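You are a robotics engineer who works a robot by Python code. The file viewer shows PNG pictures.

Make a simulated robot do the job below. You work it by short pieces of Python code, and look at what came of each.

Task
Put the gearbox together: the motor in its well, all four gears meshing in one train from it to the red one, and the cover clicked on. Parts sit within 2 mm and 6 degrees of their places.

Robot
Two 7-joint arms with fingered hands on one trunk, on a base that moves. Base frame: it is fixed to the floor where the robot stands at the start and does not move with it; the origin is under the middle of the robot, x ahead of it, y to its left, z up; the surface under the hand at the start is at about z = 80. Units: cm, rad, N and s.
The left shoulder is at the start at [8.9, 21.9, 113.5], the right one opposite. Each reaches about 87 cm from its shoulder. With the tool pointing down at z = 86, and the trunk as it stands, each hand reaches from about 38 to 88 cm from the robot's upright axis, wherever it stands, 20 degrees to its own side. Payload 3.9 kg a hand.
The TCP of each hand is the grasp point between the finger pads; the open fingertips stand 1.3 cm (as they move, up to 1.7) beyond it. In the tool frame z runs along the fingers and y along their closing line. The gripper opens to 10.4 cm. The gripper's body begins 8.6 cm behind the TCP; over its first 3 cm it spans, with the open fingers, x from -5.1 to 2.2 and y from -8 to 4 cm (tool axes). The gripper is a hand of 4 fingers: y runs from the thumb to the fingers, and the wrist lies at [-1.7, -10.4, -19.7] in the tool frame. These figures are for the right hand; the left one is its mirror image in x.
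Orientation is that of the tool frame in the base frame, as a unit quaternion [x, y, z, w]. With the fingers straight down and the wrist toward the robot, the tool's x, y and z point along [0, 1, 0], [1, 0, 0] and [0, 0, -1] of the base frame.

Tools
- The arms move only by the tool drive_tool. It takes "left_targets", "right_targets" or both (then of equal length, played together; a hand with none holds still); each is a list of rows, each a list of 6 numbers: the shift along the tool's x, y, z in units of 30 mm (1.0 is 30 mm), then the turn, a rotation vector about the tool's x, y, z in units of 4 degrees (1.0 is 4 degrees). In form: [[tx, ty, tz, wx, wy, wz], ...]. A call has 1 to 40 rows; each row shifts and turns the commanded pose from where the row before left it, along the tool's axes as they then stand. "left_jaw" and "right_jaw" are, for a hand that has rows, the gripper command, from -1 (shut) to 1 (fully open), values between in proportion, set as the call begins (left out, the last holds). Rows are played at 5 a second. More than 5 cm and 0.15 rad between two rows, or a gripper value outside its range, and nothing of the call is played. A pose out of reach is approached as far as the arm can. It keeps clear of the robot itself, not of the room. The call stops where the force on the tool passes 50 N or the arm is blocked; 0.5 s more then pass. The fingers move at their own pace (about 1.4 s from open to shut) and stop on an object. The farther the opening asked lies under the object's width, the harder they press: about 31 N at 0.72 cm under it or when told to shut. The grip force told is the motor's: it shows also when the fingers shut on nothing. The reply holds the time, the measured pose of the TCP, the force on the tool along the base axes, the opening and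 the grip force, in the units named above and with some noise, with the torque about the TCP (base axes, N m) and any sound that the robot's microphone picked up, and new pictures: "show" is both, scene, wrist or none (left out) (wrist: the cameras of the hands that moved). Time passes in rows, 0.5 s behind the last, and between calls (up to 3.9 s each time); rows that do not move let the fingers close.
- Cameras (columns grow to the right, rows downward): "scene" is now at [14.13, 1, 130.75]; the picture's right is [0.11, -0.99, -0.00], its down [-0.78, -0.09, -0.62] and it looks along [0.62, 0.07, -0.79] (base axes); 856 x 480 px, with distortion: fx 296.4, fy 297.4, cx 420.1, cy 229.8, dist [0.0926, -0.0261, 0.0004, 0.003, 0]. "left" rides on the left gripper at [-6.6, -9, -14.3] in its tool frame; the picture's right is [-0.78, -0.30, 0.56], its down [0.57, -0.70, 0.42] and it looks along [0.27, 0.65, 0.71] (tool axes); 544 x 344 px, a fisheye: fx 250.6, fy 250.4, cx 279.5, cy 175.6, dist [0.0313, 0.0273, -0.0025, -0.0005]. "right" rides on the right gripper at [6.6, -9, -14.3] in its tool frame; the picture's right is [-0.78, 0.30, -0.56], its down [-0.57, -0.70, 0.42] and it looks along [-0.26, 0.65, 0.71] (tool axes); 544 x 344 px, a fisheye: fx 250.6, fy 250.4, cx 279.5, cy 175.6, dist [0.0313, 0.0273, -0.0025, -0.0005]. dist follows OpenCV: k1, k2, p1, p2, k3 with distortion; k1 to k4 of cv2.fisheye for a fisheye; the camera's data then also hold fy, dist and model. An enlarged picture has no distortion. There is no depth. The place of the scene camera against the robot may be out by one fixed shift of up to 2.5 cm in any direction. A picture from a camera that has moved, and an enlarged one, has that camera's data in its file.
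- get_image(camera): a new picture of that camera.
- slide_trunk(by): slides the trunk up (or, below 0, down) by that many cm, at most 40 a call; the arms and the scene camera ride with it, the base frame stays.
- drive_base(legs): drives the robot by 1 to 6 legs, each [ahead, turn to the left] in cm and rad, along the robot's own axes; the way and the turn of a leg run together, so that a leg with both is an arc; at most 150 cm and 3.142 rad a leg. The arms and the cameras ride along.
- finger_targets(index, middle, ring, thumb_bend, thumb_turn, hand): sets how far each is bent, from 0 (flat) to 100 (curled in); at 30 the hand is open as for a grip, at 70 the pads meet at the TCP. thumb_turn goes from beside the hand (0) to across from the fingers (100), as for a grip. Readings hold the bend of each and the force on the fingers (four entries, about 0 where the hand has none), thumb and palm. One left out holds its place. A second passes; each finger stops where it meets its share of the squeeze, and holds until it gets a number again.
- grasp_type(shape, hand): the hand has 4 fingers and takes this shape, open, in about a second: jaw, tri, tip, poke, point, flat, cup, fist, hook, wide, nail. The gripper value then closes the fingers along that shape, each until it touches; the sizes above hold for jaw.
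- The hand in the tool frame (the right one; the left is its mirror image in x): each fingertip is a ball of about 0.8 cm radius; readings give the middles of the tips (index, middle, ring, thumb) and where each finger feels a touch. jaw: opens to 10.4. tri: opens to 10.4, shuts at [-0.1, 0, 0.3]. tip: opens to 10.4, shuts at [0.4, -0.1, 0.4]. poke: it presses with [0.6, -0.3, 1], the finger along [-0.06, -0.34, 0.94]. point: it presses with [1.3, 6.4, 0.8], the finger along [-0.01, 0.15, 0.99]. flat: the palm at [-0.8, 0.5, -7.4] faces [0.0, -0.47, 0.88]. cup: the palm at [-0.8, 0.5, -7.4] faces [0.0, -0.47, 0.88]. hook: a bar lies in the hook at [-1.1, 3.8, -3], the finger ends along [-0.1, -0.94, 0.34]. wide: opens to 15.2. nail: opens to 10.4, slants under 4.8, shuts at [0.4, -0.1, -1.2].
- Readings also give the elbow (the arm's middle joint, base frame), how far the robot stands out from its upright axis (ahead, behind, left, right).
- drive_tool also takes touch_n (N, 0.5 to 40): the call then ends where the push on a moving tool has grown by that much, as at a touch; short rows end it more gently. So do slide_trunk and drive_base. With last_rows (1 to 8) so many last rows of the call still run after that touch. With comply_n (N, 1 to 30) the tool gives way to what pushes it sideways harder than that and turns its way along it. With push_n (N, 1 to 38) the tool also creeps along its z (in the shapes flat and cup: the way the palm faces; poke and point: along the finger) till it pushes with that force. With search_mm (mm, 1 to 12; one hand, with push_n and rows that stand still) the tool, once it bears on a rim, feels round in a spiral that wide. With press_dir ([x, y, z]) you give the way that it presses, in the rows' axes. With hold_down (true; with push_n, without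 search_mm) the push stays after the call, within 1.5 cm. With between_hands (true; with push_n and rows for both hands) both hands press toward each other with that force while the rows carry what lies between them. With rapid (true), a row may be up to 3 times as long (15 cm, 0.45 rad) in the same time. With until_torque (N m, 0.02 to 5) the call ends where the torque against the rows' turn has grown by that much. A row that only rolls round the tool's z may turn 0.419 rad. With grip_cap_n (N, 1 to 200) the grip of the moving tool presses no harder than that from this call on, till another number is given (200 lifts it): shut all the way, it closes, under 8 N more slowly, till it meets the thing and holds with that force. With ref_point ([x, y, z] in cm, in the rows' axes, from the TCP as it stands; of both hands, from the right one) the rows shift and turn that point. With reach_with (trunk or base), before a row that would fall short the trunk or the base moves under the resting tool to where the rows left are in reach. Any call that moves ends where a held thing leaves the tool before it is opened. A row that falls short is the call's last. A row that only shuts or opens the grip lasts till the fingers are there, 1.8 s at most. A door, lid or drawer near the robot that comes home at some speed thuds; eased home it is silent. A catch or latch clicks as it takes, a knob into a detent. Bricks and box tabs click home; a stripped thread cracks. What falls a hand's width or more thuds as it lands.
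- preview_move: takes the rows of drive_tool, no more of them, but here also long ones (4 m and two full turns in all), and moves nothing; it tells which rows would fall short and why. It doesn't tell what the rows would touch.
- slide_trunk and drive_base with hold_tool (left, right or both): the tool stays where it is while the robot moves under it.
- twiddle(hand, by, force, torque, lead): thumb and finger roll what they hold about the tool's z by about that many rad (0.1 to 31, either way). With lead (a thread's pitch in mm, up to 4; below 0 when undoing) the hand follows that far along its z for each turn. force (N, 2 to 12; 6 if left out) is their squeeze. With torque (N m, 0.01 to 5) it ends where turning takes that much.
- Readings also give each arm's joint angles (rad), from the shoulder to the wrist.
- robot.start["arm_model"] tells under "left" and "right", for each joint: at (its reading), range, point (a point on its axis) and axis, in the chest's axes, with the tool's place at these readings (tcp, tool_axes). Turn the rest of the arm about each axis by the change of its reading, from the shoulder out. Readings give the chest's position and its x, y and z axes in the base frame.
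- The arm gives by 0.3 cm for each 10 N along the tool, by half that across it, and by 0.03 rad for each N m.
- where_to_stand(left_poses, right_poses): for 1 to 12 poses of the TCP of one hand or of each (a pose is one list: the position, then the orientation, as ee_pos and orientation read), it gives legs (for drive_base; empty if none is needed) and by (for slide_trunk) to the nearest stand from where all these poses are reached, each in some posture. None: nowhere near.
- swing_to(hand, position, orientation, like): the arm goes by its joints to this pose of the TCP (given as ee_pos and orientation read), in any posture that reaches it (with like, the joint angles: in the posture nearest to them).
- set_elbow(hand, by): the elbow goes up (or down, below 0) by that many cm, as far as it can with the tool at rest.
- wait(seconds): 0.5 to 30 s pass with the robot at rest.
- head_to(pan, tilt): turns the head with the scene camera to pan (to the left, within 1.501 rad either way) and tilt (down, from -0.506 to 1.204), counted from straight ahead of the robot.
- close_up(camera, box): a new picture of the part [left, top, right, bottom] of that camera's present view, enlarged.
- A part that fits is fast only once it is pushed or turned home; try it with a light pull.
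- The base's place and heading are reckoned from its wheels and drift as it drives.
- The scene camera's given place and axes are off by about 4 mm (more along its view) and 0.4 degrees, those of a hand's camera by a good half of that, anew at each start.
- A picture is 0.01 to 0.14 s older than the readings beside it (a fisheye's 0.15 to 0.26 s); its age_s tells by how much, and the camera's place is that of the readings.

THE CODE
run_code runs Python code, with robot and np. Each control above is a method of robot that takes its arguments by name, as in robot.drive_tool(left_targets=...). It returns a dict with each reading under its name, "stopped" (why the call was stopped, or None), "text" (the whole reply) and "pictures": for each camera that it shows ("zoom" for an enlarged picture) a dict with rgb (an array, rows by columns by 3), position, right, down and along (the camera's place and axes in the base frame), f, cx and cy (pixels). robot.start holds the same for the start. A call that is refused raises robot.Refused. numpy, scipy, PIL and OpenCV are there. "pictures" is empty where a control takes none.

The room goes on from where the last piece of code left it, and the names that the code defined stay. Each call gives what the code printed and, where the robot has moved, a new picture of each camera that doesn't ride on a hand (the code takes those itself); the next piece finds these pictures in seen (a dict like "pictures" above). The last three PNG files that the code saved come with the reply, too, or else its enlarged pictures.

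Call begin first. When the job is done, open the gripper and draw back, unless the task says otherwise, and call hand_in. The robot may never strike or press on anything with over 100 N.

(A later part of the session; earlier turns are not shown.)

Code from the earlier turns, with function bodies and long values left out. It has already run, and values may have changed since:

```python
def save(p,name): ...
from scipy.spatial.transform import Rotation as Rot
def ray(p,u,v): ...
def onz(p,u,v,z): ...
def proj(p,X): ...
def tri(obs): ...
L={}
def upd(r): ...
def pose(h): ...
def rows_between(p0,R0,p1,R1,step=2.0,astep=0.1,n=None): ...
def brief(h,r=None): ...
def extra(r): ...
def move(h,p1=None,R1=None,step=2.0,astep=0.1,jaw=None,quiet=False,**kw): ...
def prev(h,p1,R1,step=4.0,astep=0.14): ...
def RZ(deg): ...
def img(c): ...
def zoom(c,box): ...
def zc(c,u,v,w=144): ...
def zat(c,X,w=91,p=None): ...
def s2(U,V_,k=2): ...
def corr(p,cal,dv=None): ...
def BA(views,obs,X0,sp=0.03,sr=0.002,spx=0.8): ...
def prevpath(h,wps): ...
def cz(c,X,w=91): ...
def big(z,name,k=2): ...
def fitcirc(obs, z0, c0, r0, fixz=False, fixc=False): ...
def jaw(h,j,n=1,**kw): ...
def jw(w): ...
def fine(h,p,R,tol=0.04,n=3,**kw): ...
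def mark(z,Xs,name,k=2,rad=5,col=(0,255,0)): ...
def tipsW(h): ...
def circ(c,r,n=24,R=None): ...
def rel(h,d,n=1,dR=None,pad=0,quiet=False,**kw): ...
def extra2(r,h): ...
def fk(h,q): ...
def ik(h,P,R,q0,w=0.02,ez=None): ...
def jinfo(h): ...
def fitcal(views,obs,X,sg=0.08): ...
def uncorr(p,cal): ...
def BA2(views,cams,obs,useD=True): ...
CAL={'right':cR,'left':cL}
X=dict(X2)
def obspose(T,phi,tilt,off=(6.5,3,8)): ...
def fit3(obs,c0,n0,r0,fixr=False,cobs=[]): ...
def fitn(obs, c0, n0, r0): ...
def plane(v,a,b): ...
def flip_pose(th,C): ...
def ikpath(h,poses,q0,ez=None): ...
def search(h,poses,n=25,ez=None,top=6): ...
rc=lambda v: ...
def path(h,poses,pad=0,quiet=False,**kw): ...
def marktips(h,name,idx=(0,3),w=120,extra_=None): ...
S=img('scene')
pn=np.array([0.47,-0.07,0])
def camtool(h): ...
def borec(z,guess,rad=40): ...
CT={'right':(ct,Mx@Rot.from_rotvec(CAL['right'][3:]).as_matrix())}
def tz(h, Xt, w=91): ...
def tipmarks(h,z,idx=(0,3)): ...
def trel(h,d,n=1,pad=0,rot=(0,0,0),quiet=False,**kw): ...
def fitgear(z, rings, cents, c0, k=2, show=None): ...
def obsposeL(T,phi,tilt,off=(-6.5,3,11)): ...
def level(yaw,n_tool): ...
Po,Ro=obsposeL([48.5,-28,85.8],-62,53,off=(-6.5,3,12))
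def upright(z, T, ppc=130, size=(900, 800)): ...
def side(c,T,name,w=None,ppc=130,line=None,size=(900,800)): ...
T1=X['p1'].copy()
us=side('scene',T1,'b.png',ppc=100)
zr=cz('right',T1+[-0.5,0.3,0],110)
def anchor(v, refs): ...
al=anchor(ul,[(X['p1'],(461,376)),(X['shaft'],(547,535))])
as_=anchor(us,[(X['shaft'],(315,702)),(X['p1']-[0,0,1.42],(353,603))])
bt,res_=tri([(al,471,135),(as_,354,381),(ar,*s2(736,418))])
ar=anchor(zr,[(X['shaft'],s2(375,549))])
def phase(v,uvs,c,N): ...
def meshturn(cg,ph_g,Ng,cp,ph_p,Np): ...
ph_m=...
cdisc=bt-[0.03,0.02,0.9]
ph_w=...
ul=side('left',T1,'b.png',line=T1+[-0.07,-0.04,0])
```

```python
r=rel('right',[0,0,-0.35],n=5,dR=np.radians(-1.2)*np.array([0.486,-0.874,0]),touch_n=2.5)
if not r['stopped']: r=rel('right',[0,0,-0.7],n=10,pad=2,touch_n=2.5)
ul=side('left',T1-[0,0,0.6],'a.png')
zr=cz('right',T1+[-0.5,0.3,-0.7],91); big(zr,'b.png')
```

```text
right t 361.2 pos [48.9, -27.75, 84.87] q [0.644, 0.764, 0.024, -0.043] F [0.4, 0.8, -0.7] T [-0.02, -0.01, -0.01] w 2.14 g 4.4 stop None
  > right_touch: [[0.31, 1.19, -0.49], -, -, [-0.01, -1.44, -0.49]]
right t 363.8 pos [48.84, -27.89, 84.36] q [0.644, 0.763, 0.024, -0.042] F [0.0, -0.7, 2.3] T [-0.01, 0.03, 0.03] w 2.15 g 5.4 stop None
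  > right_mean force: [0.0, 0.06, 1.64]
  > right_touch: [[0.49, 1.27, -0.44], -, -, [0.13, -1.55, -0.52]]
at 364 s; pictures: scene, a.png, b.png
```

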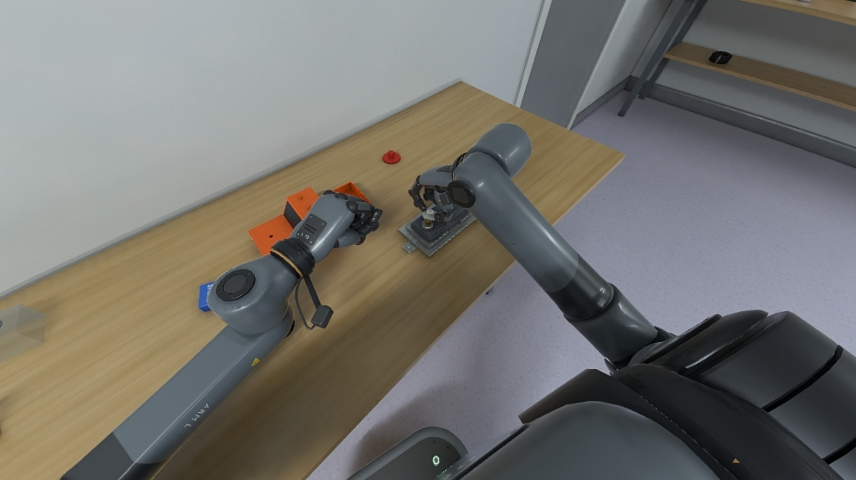

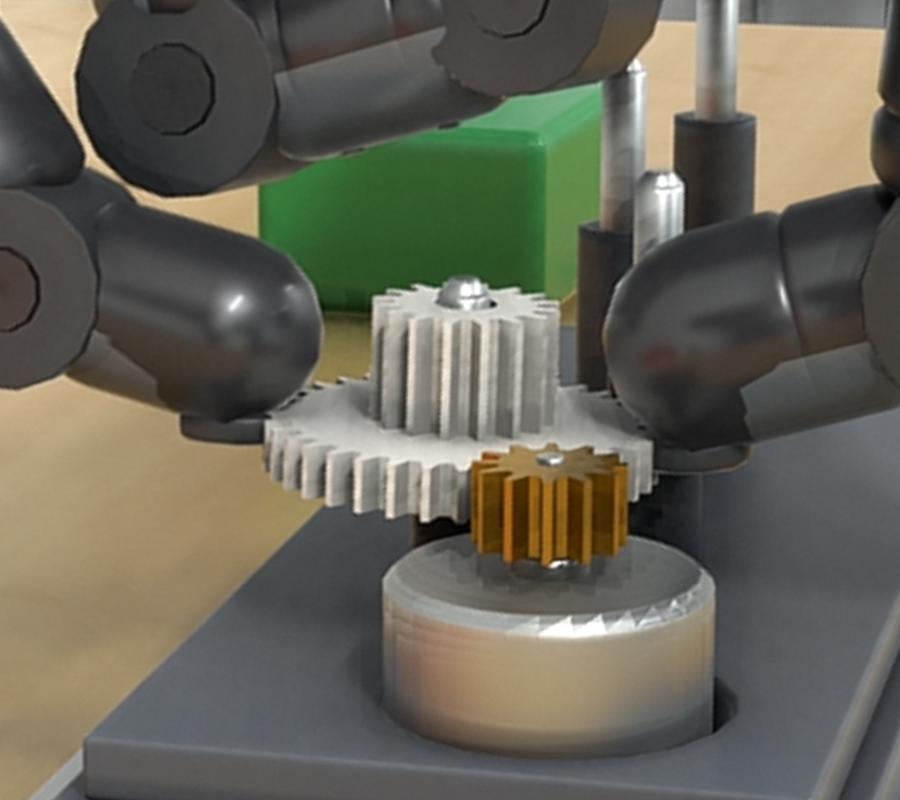

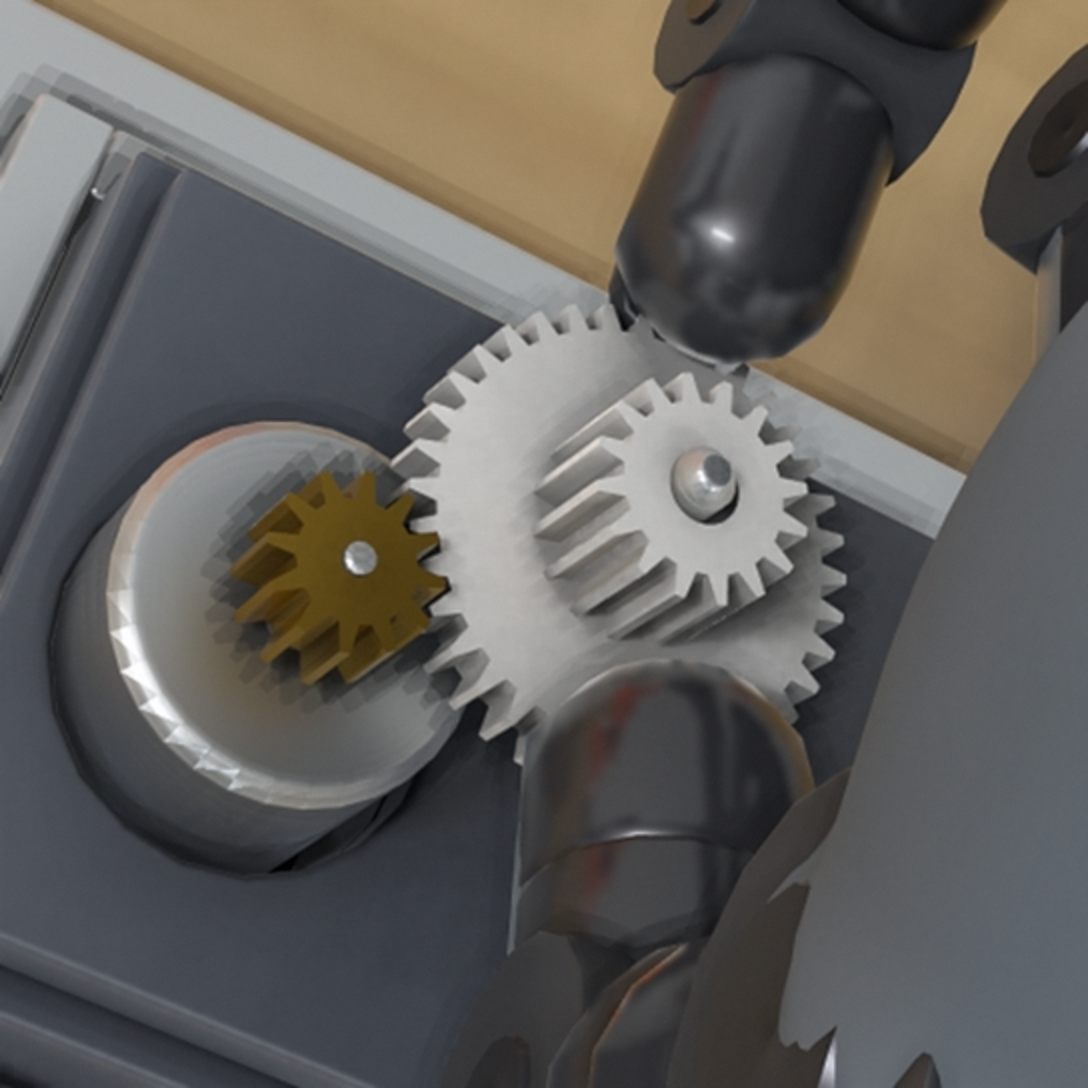

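```python
r=jaw('right',jw(3.1),n=4); brief('right'); extra2(r,'right')
r=rel('right',[0,0,4],n=8,touch_n=3)
ul=side('left',T1-[0,0,0.6],'a.png')
zr=cz('right',T1+[-0.5,0.3,-0.7],91); big(zr,'b.png')
```

```text
right t 365.4 pos [48.78, -27.83, 84.28] q [0.644, 0.764, 0.024, -0.042] F [-0.1, 0.5, 0.0] T [-0.01, 0.01, -0.04] w 3.15 g 0.1 stop None
  > right_mean force: [0.06, 0.04, 0.66]
right t 367.5 pos [48.77, -27.7, 88.17] q [0.644, 0.764, 0.024, -0.042] F [-0.4, -0.8, 1.0] T [0.0, -0.04, 0.01] w 3.15 g 0.1 stop None
at 367 s; pictures: scene, a.png, b.png
```

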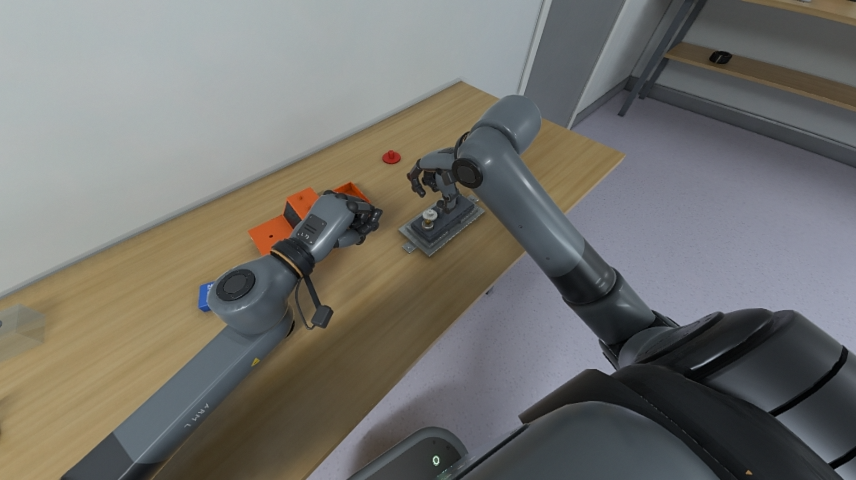

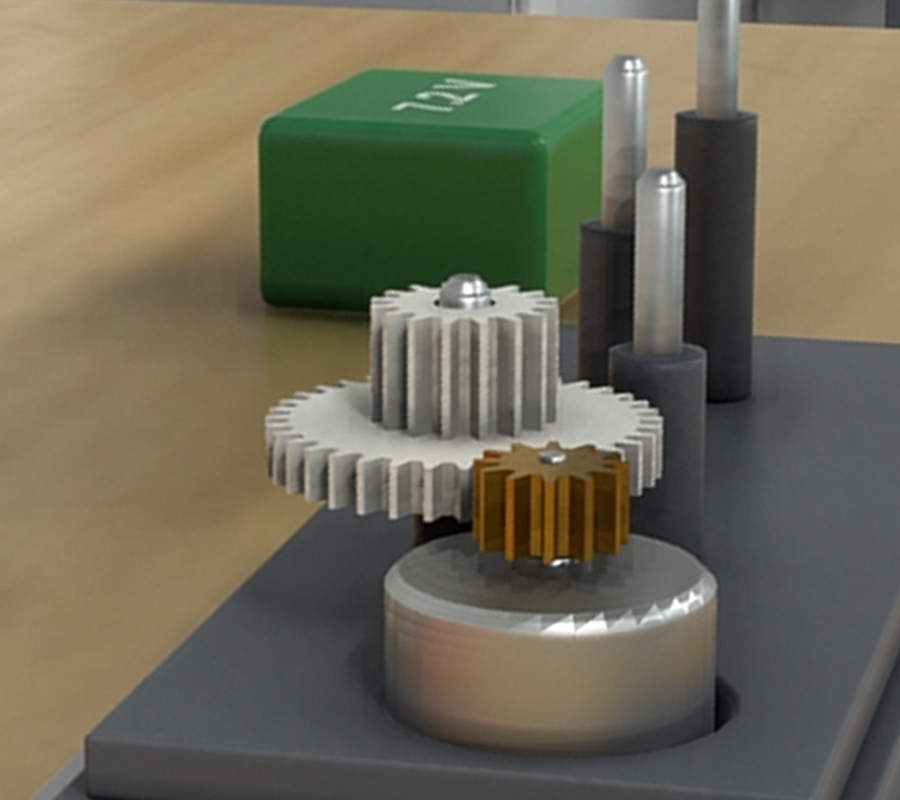

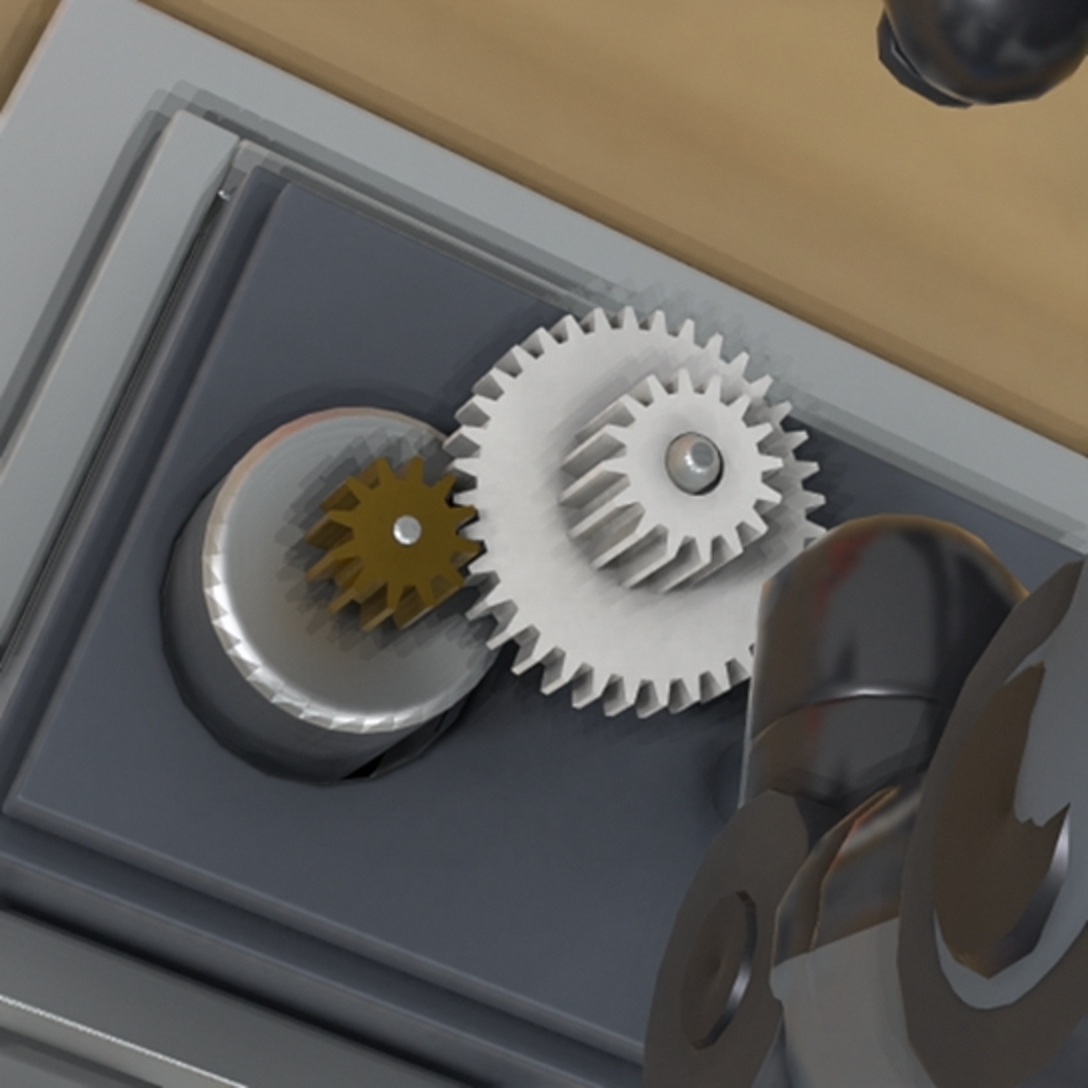

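```python
r=move('right',[50,-45,98],RZ(10),step=2.5,quiet=True); jinfo('right')
r=move('left',Po+[-3,12,12],Ro,step=2,quiet=True); jinfo('left')
Y0=onz(S,249,198,80.4)+[0.6,-1.2,0]; print(Y0)
Pa=np.array([48,48,100.]);Ra=RZ(10)
for seed in ([0.382,1.2,-0.579,2.0,0.712,-1.4,1.0],):
    q,e,mg,el=ik('left',Pa,Ra,np.array(seed),ez=104);print(q,e,mg,el)
r=upd(robot.swing_to(hand='left',position=[float(x) for x in Pa],orientation=[float(x) for x in Ra.as_quat()],like=[float(x) for x in q])); brief('left');jinfo('left')
r=upd(robot.grasp_type(shape='nail',hand='left'))
r=jaw('left',jw(4.2),n=3); print(L['left_fingertips'],L['left_gripper_width'])
r=upd(robot.head_to(pan=0.75,tilt=0.85))
save(img('left'),'a.png')
```

```text
q [0.159, 0.831, 0.45, 2.053, 1.016, -1.716, 0.002] elbow [13.5, -44.17, 94.66]
   q [0.469, 1.131, -0.801, 2.26, -0.588, 0.0, 1.679] elbow [19.3, 46.46, 101.6]
[47.107 56.21  80.4  ]
[-0.199  1.229  0.514  2.132  1.127 -1.434  0.481] 5.356592811795252e-05 0.3812783208182813 [  5.936  50.093 103.999]
left t 374.3 pos [47.89, 47.96, 100.0] q [0.642, 0.766, -0.001, 0.0] F [0.2, -0.9, 0.5] T [0.03, -0.02, -0.01] w 0.0 g 0.2 stop None
   q [-0.178, 1.21, 0.513, 2.129, 1.121, -1.456, 0.469] elbow [6.13, 49.71, 103.34]
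[[-0.94, 2.78, -1.13], [1.12, -0.3, -4.6], [2.99, -0.69, -5.37], [-0.01, -3.02, -1.31]] 4.26
at 379 s; pictures: scene, a.png
```

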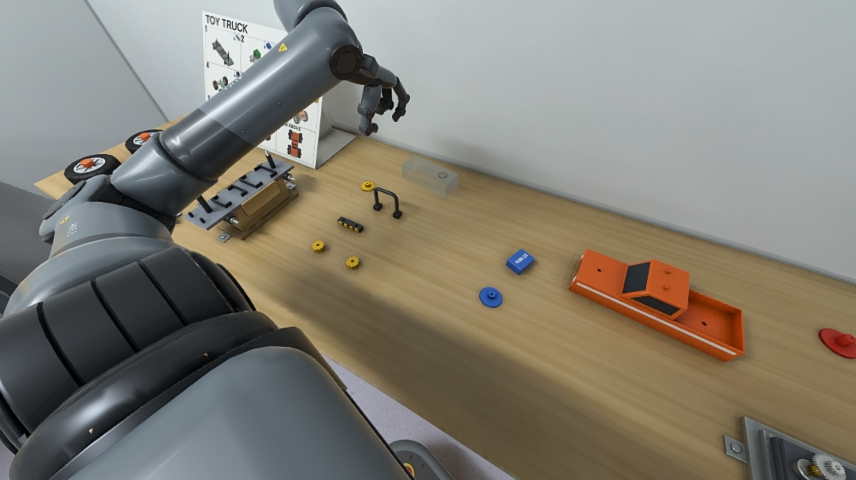

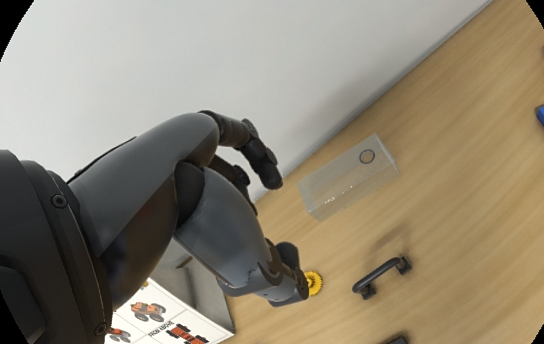

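```python
VW=[];cts=[]
Y0=np.array([47.1,56.2,81.])
for i,R in enumerate([RZ(55),RZ(-10)]):
    P=Y0-R.apply([-3,2,8.0])
    r=move('left',P,R,step=2,quiet=True)
    r=upd(robot.wait(seconds=0.5)); brief('left'); cts.append(camtool('left'))
    z=cz('left',Y0); VW.append(z); big(z,'abc'[i]+'.png')
for i in range(8):
    r=rel('left',[0,0,0.3*(-1)**i],n=1,pad=1,quiet=True); cts.append(camtool('left'))
cpos=np.array([c[0] for c in cts]); print(cpos.mean(0),cpos.std(0))
Mx=np.mean([c[1] for c in cts],0).T; U_,_,Vt=np.linalg.svd(Mx); Mx=U_@Vt
CT['left']=(cpos.mean(0)+Mx@CAL['left'][:3],Mx@Rot.from_rotvec(CAL['left'][3:]).as_matrix())
z=tz('left',[-0.47,-0.07,-1],110); mark(z,tipmarks('left',z),'c.png',rad=3)
```

```text
left t 381.4 pos [43.33, 56.24, 89.0] q [0.303, 0.953, 0.0, 0.002] F [0.3, -0.2, 1.3] T [-0.01, 0.0, -0.01] w 4.24 g 0.1 stop None
left t 384.6 pos [46.03, 59.59, 89.02] q [0.764, 0.645, -0.001, -0.002] F [0.2, -0.8, 0.1] T [0.0, 0.03, 0.01] w 4.24 g 0.1 stop None
[ -6.658  -9.185 -14.47 ] [0.097 0.094 0.044]
at 389 s; pictures: scene, a.png, b.png, c.png
```

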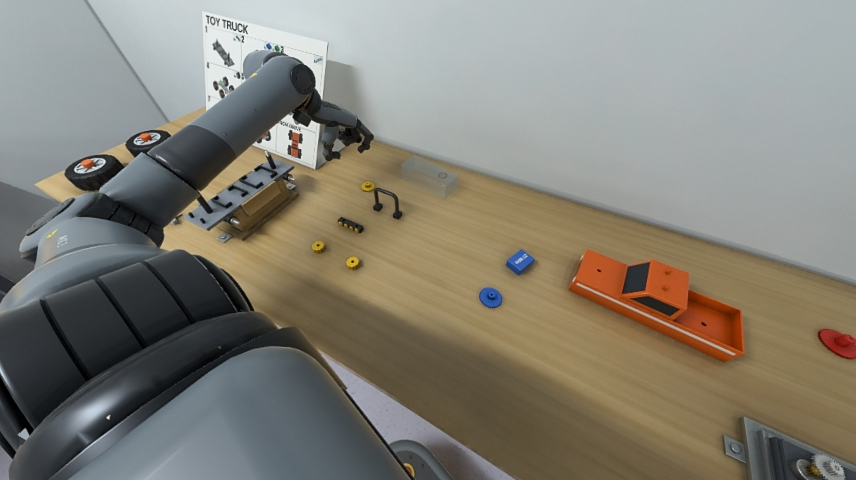

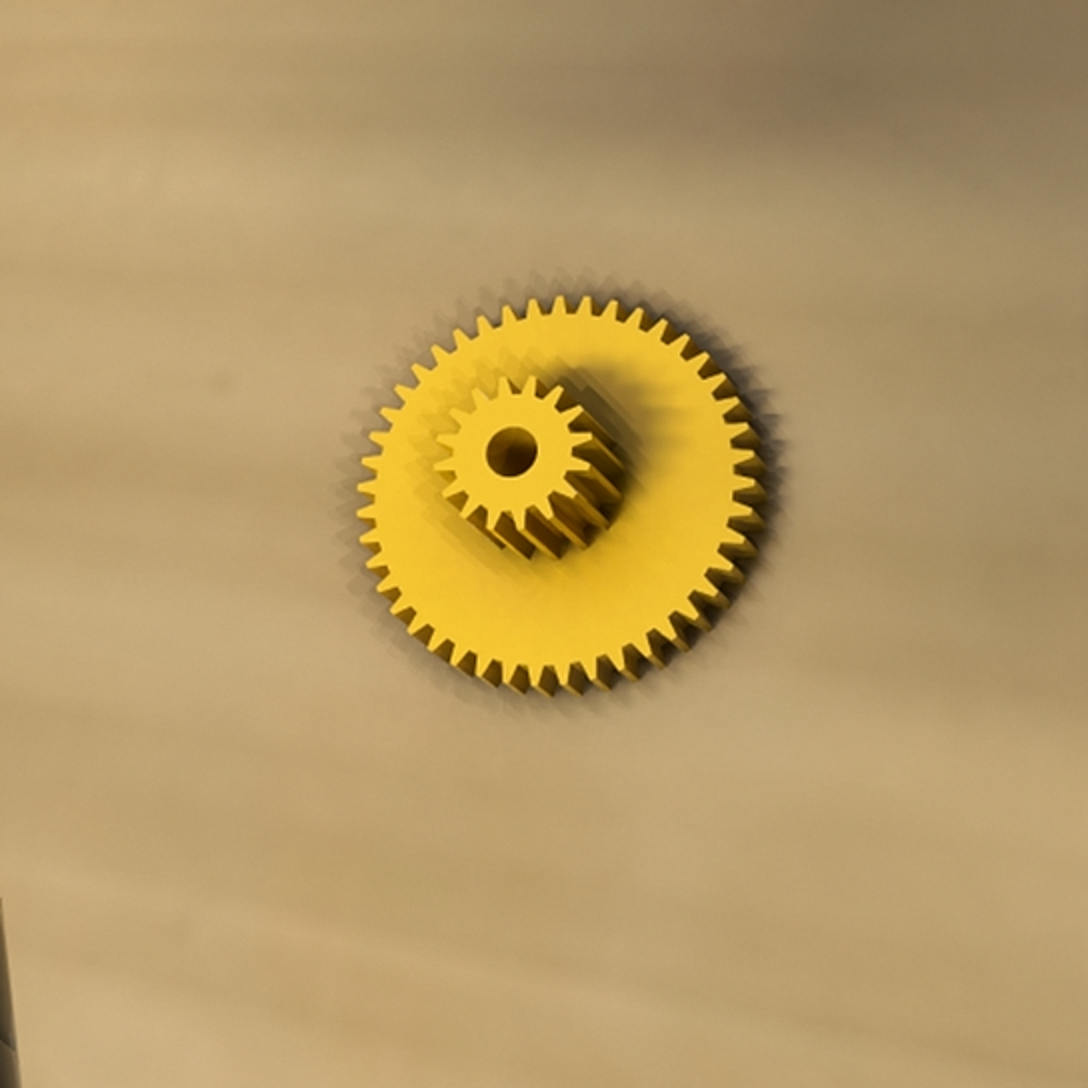

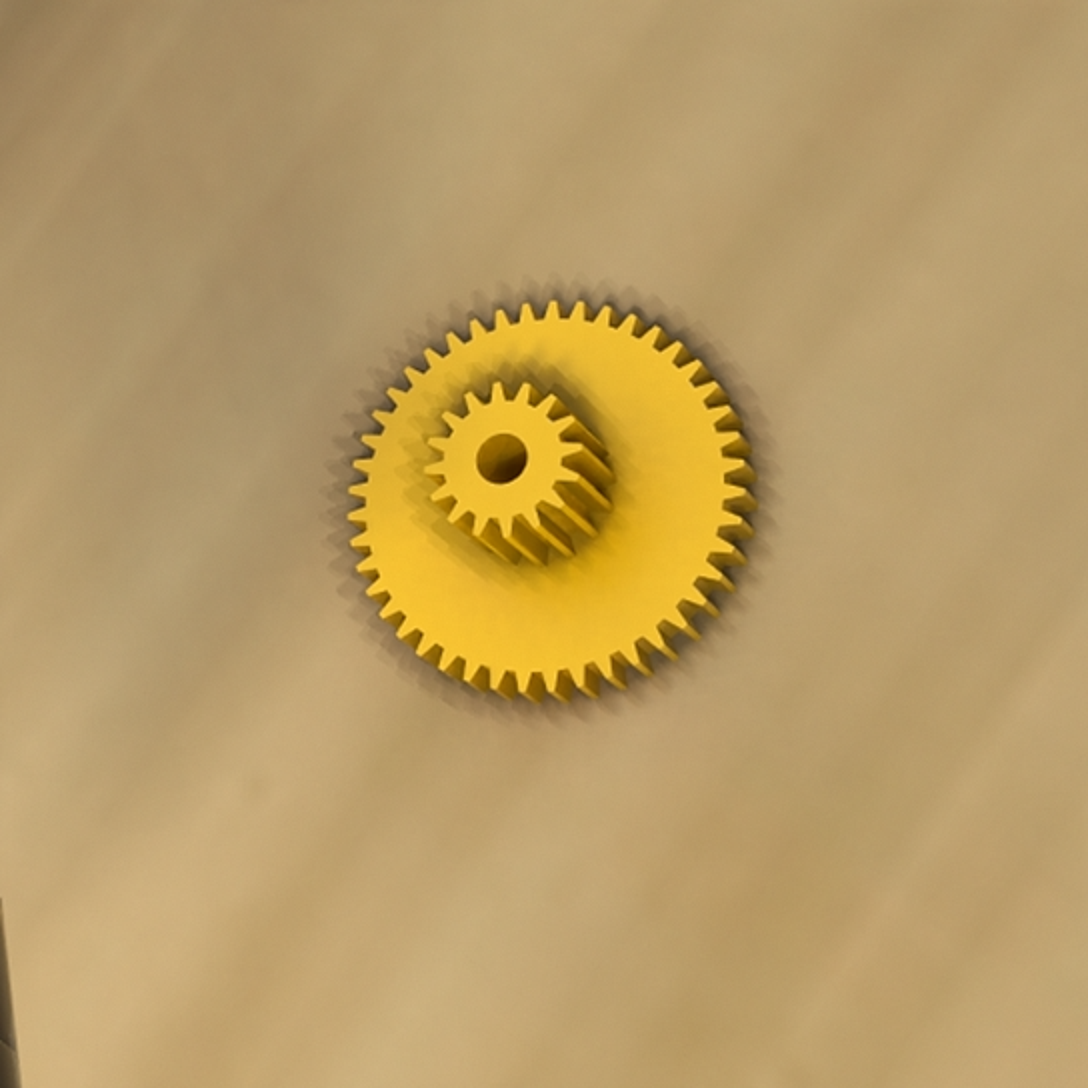

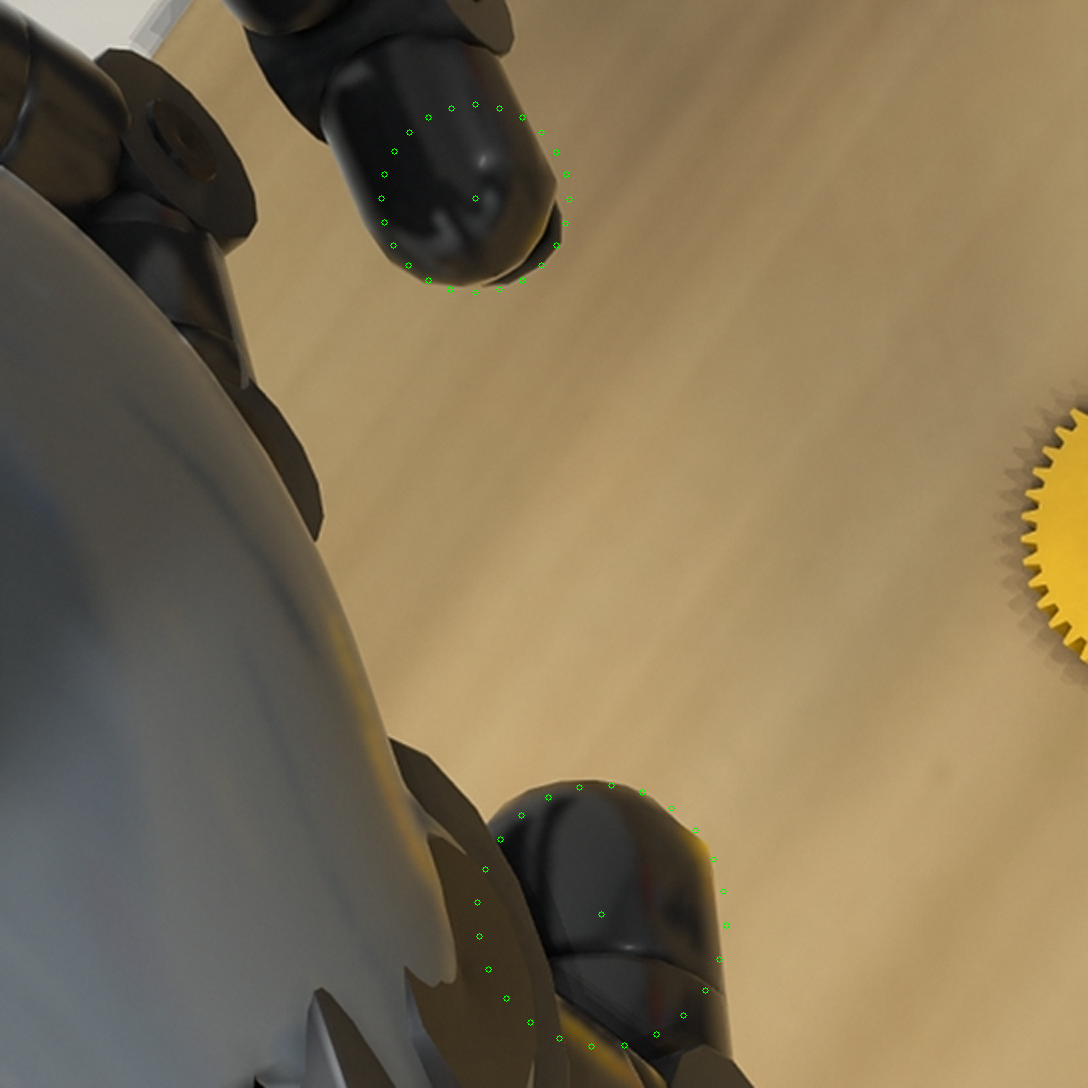

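```python
Yt,res_=tri([(VW[0],*s2(511,451)),(VW[1],*s2(501,458))]);print(Yt,res_)
print('disc top',fitcirc([(VW[0],[(357,513),(395,387),(560,296),(688,336),(755,485),(700,617),(535,683),(408,631)]),(VW[1],[(347,517),(406,370),(554,301),(680,342),(744,492),(693,621),(524,691),(396,635)])],80.4,Yt,1.8))
Rg=RZ(15); pnL=np.array([-0.45,-0.1,0])
Pg=Yt-Rg.apply(pnL); Pg[2]=82.0
r=move('left',Pg+[0,0,7],Rg,step=1.5,quiet=True)
r=move('left',Pg,Rg,step=0.7,touch_n=3)
r=move('left',[Pg[0],Pg[1],80.3],Rg,step=0.25,touch_n=3)
r=rel('left',[0,0,-1.0],n=14,touch_n=2.5)
r=upd(robot.wait(seconds=0.6)); brief('left'); extra2(r,'left'); print(L['left_fingertips'],L['left_finger forces'])
z=tz('left',[-0.47,-0.07,-1],110); mark(z,tipmarks('left',z),'a.png',rad=3)
```

```text
[47.241 56.15  81.558] [0.03265069036956177, 0.03265069036957948]
disc top (array([47.239, 56.158, 80.628,  1.85 ]), np.float64(0.05158467038049386))
left t 393.7 pos [47.25, 56.81, 81.98] q [0.611, 0.791, 0.001, -0.002] F [0.7, 0.6, -0.5] T [0.02, 0.0, 0.02] w 4.24 g 0.1 stop None
  > left joints allow a turn about the tool's z of: [3.142, -2.618]
left t 395.5 pos [47.22, 56.6, 80.24] q [0.608, 0.794, 0.0, -0.001] F [-0.2, -0.1, 0.4] T [0.01, 0.01, 0.02] w 4.24 g 0.0 stop None
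  > left joints allow a turn about the tool's z of: [3.142, -1.745]
left t 399.1 pos [47.32, 56.49, 79.6] q [0.608, 0.794, 0.001, 0.0] F [0.2, -0.4, 1.0] T [0.0, -0.08, 0.02] w 4.21 g 0.0 stop stopped in row 14 (left hand): the force on the tool changed by as much as was asked; the commanded pose now lies on the row's line, as far along as the tool got
  > left_touch: [[-1.3, 2.3, -0.32], -, -, -]
left t 399.7 pos [47.32, 56.49, 79.6] q [0.608, 0.794, 0.0, -0.001] F [-0.3, 0.2, 2.2] T [-0.02, -0.05, -0.01] w 4.21 g 0.1 stop None
  > left_mean force: [-0.26, 0.35, 1.63]
  > left_touch: [[-1.43, 2.28, -0.34], -, -, -]
[[-0.94, 2.78, -1.13], [1.12, -0.3, -4.6], [2.99, -0.69, -5.37], [-0.01, -3.02, -1.31]] [1.6, 0.1, 0.0, 0.0, 0.1, 0.0]
at 400 s; pictures: scene, a.png
```

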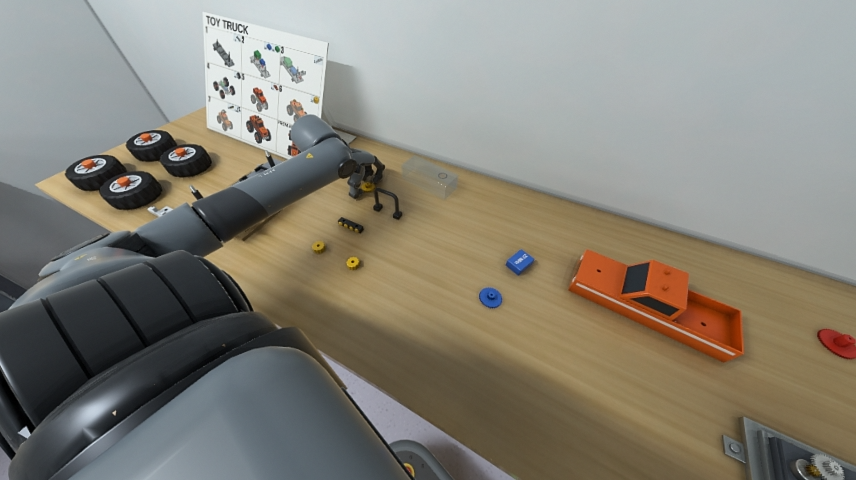

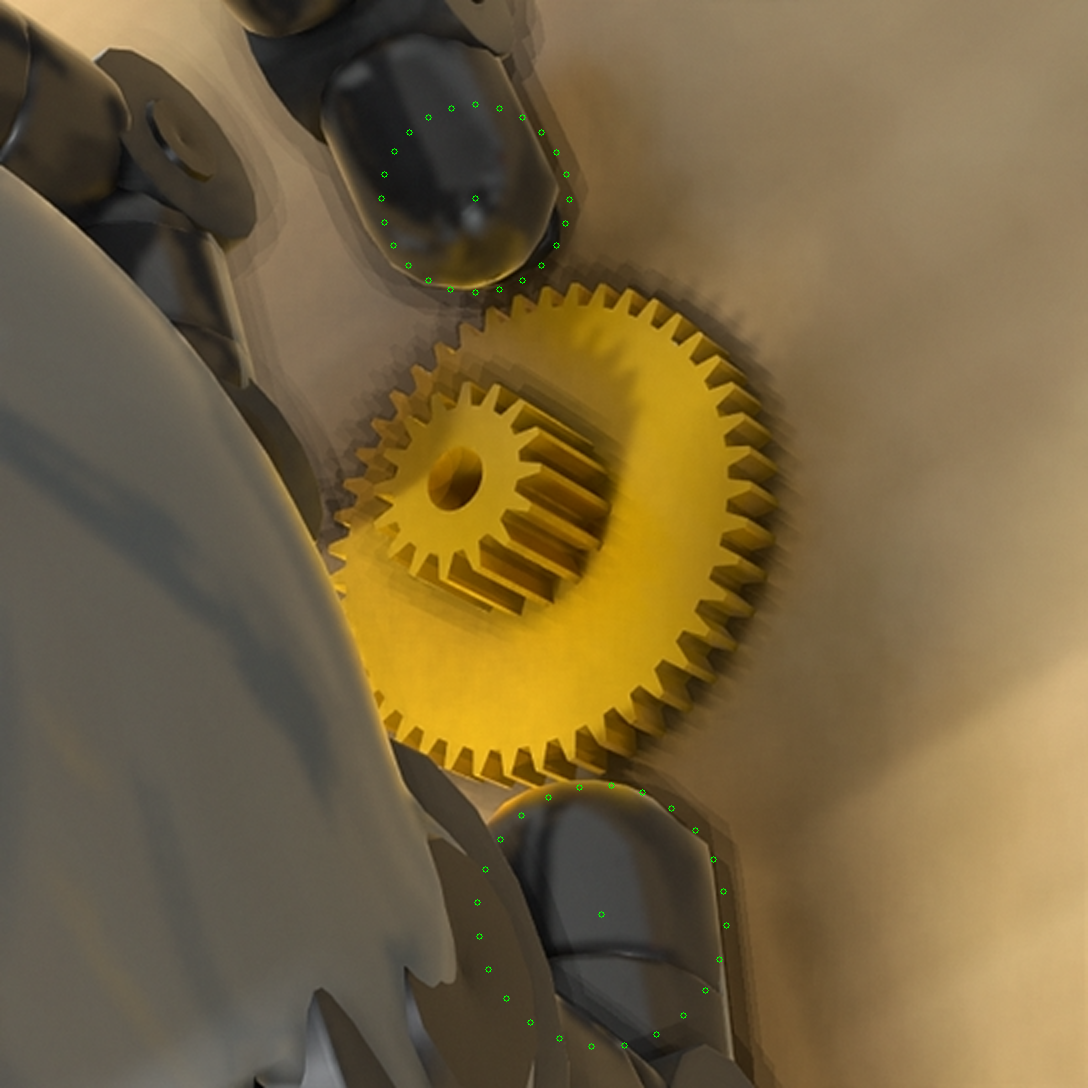

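```python
g=onz(z,*s2(455+8,478+5),-1.65);print(g)
d=g-[-0.45,-0.1,0]; d[2]=0; print(d)
r=trel('left',[0,0,-0.2],quiet=True); r=trel('left',d,n=2,quiet=True); r=trel('left',[0,0,0.2],n=2,quiet=True)
r=jaw('left',-1,n=10,grip_cap_n=5,push_n=3); brief('left'); extra2(r,'left'); print(L['left_fingertips'],L['left_finger forces'])
z=tz('left',[-0.47,-0.07,-1],91); save(z,'a.png')
r=rel('left',[0,0,1.0],n=3,pad=2); print(L['left_fingertips'],L['left_finger forces'])
r=upd(robot.wait(seconds=3))
z=tz('left',[-0.47,-0.07,-1],91); save(z,'b.png')
```

```text
[-0.261  0.161 -1.65 ]
[0.189 0.261 0.   ]
left t 405.1 pos [47.3, 56.78, 79.67] q [0.608, 0.794, 0.0, -0.001] F [0.2, -0.1, 3.3] T [-0.01, 0.0, -0.03] w 2.76 g 4.9 stop None
  > left_mean force: [-0.48, 0.26, 3.2]
  > left_touch: [[-0.68, 1.61, -0.57], -, -, [-0.44, -1.86, -0.62]]
[[-0.93, 2.0, -1.2], [1.14, -0.29, -5.55], [3.05, -0.4, -6.2], [-0.12, -2.43, -1.34]] [6.4, 0.1, 0.0, 0.0, 6.3, 0.1]
left t 406.2 pos [47.45, 56.81, 80.37] q [0.608, 0.794, 0.0, -0.001] F [1.1, -0.3, 0.4] T [0.03, 0.0, -0.02] w 2.74 g 5.2 stop None
  > left_mean force: [0.05, 0.2, -0.04]
  > left_touch: [[-0.59, 1.59, -0.5], -, -, [-0.39, -1.77, -0.46]]
[[-0.93, 2.0, -1.2], [1.14, -0.29, -5.55], [3.05, -0.4, -6.2], [-0.14, -2.34, -1.3]] [5.0, 0.0, 0.1, 0.0, 4.8, 0.1]
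at 409 s; pictures: scene, a.png, b.png
```

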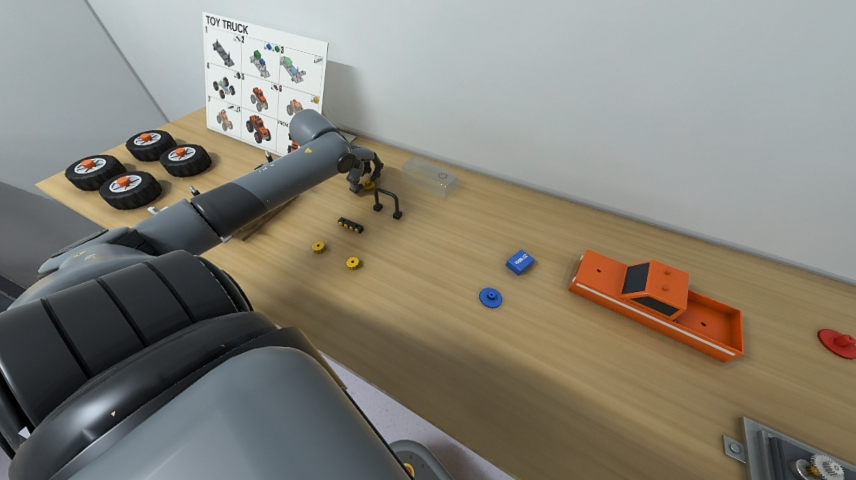

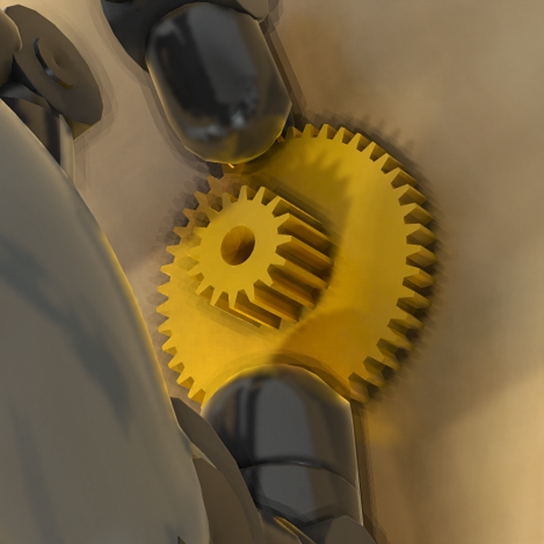

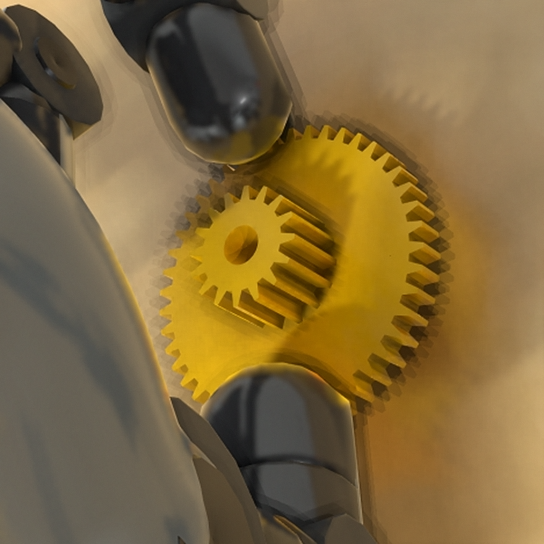

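```python
r=rel('left',[0,0,9],n=10,quiet=True)
if not r['stopped']: r=move('left',[47,34,89.3],RZ(5),step=1.2,astep=0.05)
if not r['stopped']: r=move('left',[47.5,25,83],RZ(0),step=1.0,astep=0.05); jinfo('left')
r=upd(robot.head_to(pan=0.35,tilt=0.9))
z=tz('left',[-0.47,-0.07,-1],91); save(z,'a.png')
```

```text
left t 415.7 pos [47.08, 34.15, 89.38] q [0.675, 0.738, 0.001, -0.001] F [0.3, 0.2, 0.4] T [0.01, -0.01, 0.04] w 2.75 g 5.6 stop None
  > left_touch: [[-0.57, 1.57, -0.54], -, -, [-0.4, -1.84, -0.54]]
  > left joints allow a turn about the tool's z of: [3.84, -1.92]
left t 418.5 pos [47.55, 24.82, 83.09] q [0.705, 0.709, -0.001, 0.0] F [-0.2, -0.7, 0.0] T [-0.02, -0.02, -0.01] w 2.75 g 5.3 stop None
  > left_touch: [[-0.52, 1.65, -0.48], -, -, [-0.41, -1.78, -0.51]]
  > left joints allow a turn about the tool's z of: [4.189, -0.873]
   q [-0.021, 1.065, -0.375, 2.386, 0.449, -1.276, 0.913] elbow [9.18, 47.14, 97.49]
at 420 s; pictures: scene, a.png
```

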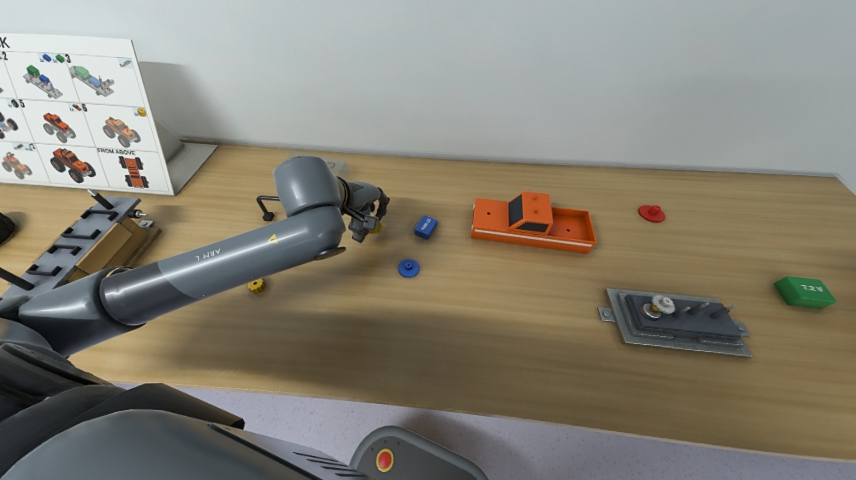

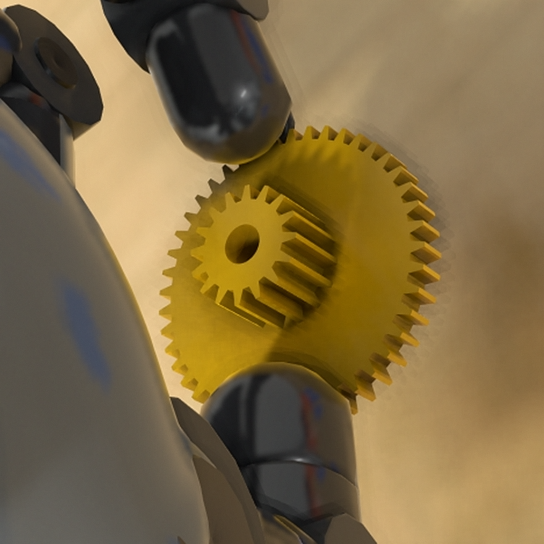

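```python
print(L['left_gripper_width'])
if L['left_gripper_width']>2.4:
    r=move('left',[47.5,25,80.3],RZ(0),step=0.4,touch_n=2.5)
    r=rel('left',[0,0,-1.0],n=14,touch_n=2)
    r=jaw('left',jw(4.0),n=4); brief('left'); extra2(r,'left')
    z=tz('left',[-0.47,-0.07,-1],91); save(z,'a.png')
    Yp=pose('left')[0]+pose('left')[1].apply([-0.5,-0.1,0]); print(Yp)
    r=rel('left',[0,0,8],n=8,quiet=True)
    r=move('left',[46,48,100],RZ(0),step=2.5,quiet=True); jinfo('left')
```

```text
2.75
left t 421.5 pos [47.54, 25.04, 80.18] q [0.706, 0.708, -0.001, 0.0] F [0.1, 0.8, -0.7] T [-0.04, 0.04, 0.02] w 2.75 g 4.9 stop None
  > left_touch: [[-0.49, 1.6, -0.51], -, -, [-0.31, -1.79, -0.52]]
  > left joints allow a turn about the tool's z of: [4.189, -1.047]
left t 424.0 pos [47.44, 25.14, 79.72] q [0.709, 0.705, -0.001, 0.0] F [0.4, 0.4, 1.5] T [0.02, -0.01, 0.03] w 2.77 g 4.9 stop stopped in row 10 (left hand): the force on the tool changed by as much as was asked; the commanded pose now lies on the row's line, as far along as the tool got
  > left_touch: [[-0.6, 1.57, -0.53], -, -, [-0.26, -1.79, -0.51]]
left t 425.8 pos [47.45, 25.14, 79.7] q [0.709, 0.705, -0.001, 0.0] F [0.1, 0.6, -0.1] T [0.01, 0.01, -0.01] w 3.97 g 0.0 stop None
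  > left_mean force: [-0.03, 0.0, 0.37]
[47.347 24.641 79.701]
   q [-0.236, 1.147, 0.62, 2.147, 1.232, -1.464, 0.251] elbow [4.85, 49.57, 102.18]
at 430 s; pictures: scene, a.png
```

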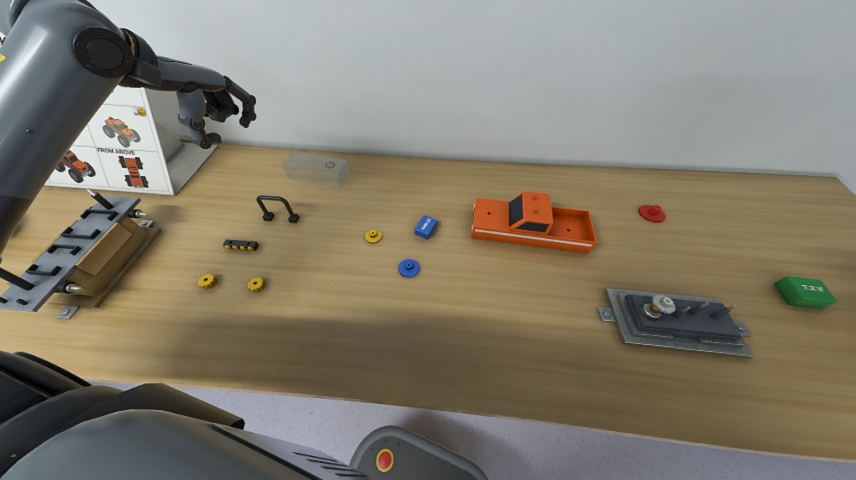

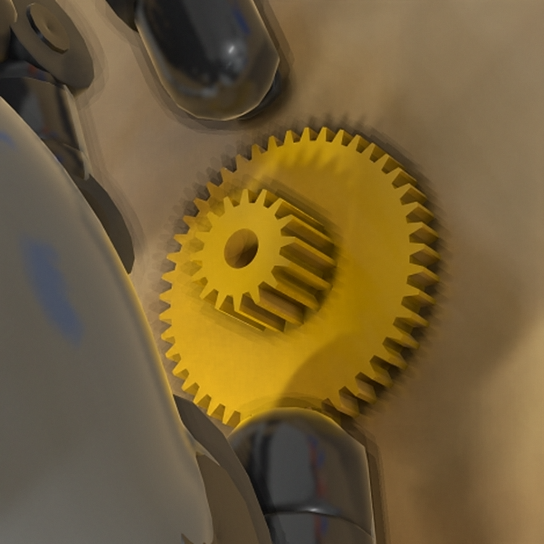

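```python
r=move('right',[54,-15,98],RZ(25),step=3,jaw=jw(4.2),quiet=True); jinfo('right')
r=move('right',[49,15,94],RZ(50),step=3,quiet=True); jinfo('right')
Rg=RZ(55)
Pg=np.array([47.35,24.65,0])-Rg.apply(pn); Pg[2]=82.2
r=move('right',Pg+[0,0,4],Rg,step=2,quiet=True)
r=move('right',Pg,Rg,step=0.8,touch_n=3); jinfo('right')
r=upd(robot.wait(seconds=0.5))
z=tz('right',[0.47,-0.07,1],110); mark(z,tipmarks('right',z),'a.png',rad=3)
```

```text
q [0.539, 0.658, -0.272, 2.225, 0.777, -1.717, 0.422] elbow [24.73, -37.69, 94.56]
   q [0.89, 0.213, -0.845, 1.908, 0.628, -1.541, 0.506] elbow [32.09, -22.61, 96.08]
right t 439.8 pos [47.88, 24.15, 82.2] q [0.302, 0.953, 0.0, -0.002] F [-0.3, -0.5, -0.7] T [-0.02, 0.02, -0.02] w 4.09 g 0.0 stop None
  > right joints allow a turn about the tool's z of: [1.047, -1.396]
   q [0.995, 0.108, -1.176, 1.559, 0.616, -1.145, 0.599] elbow [32.91, -18.52, 97.1]
at 440 s; pictures: scene, a.png
```

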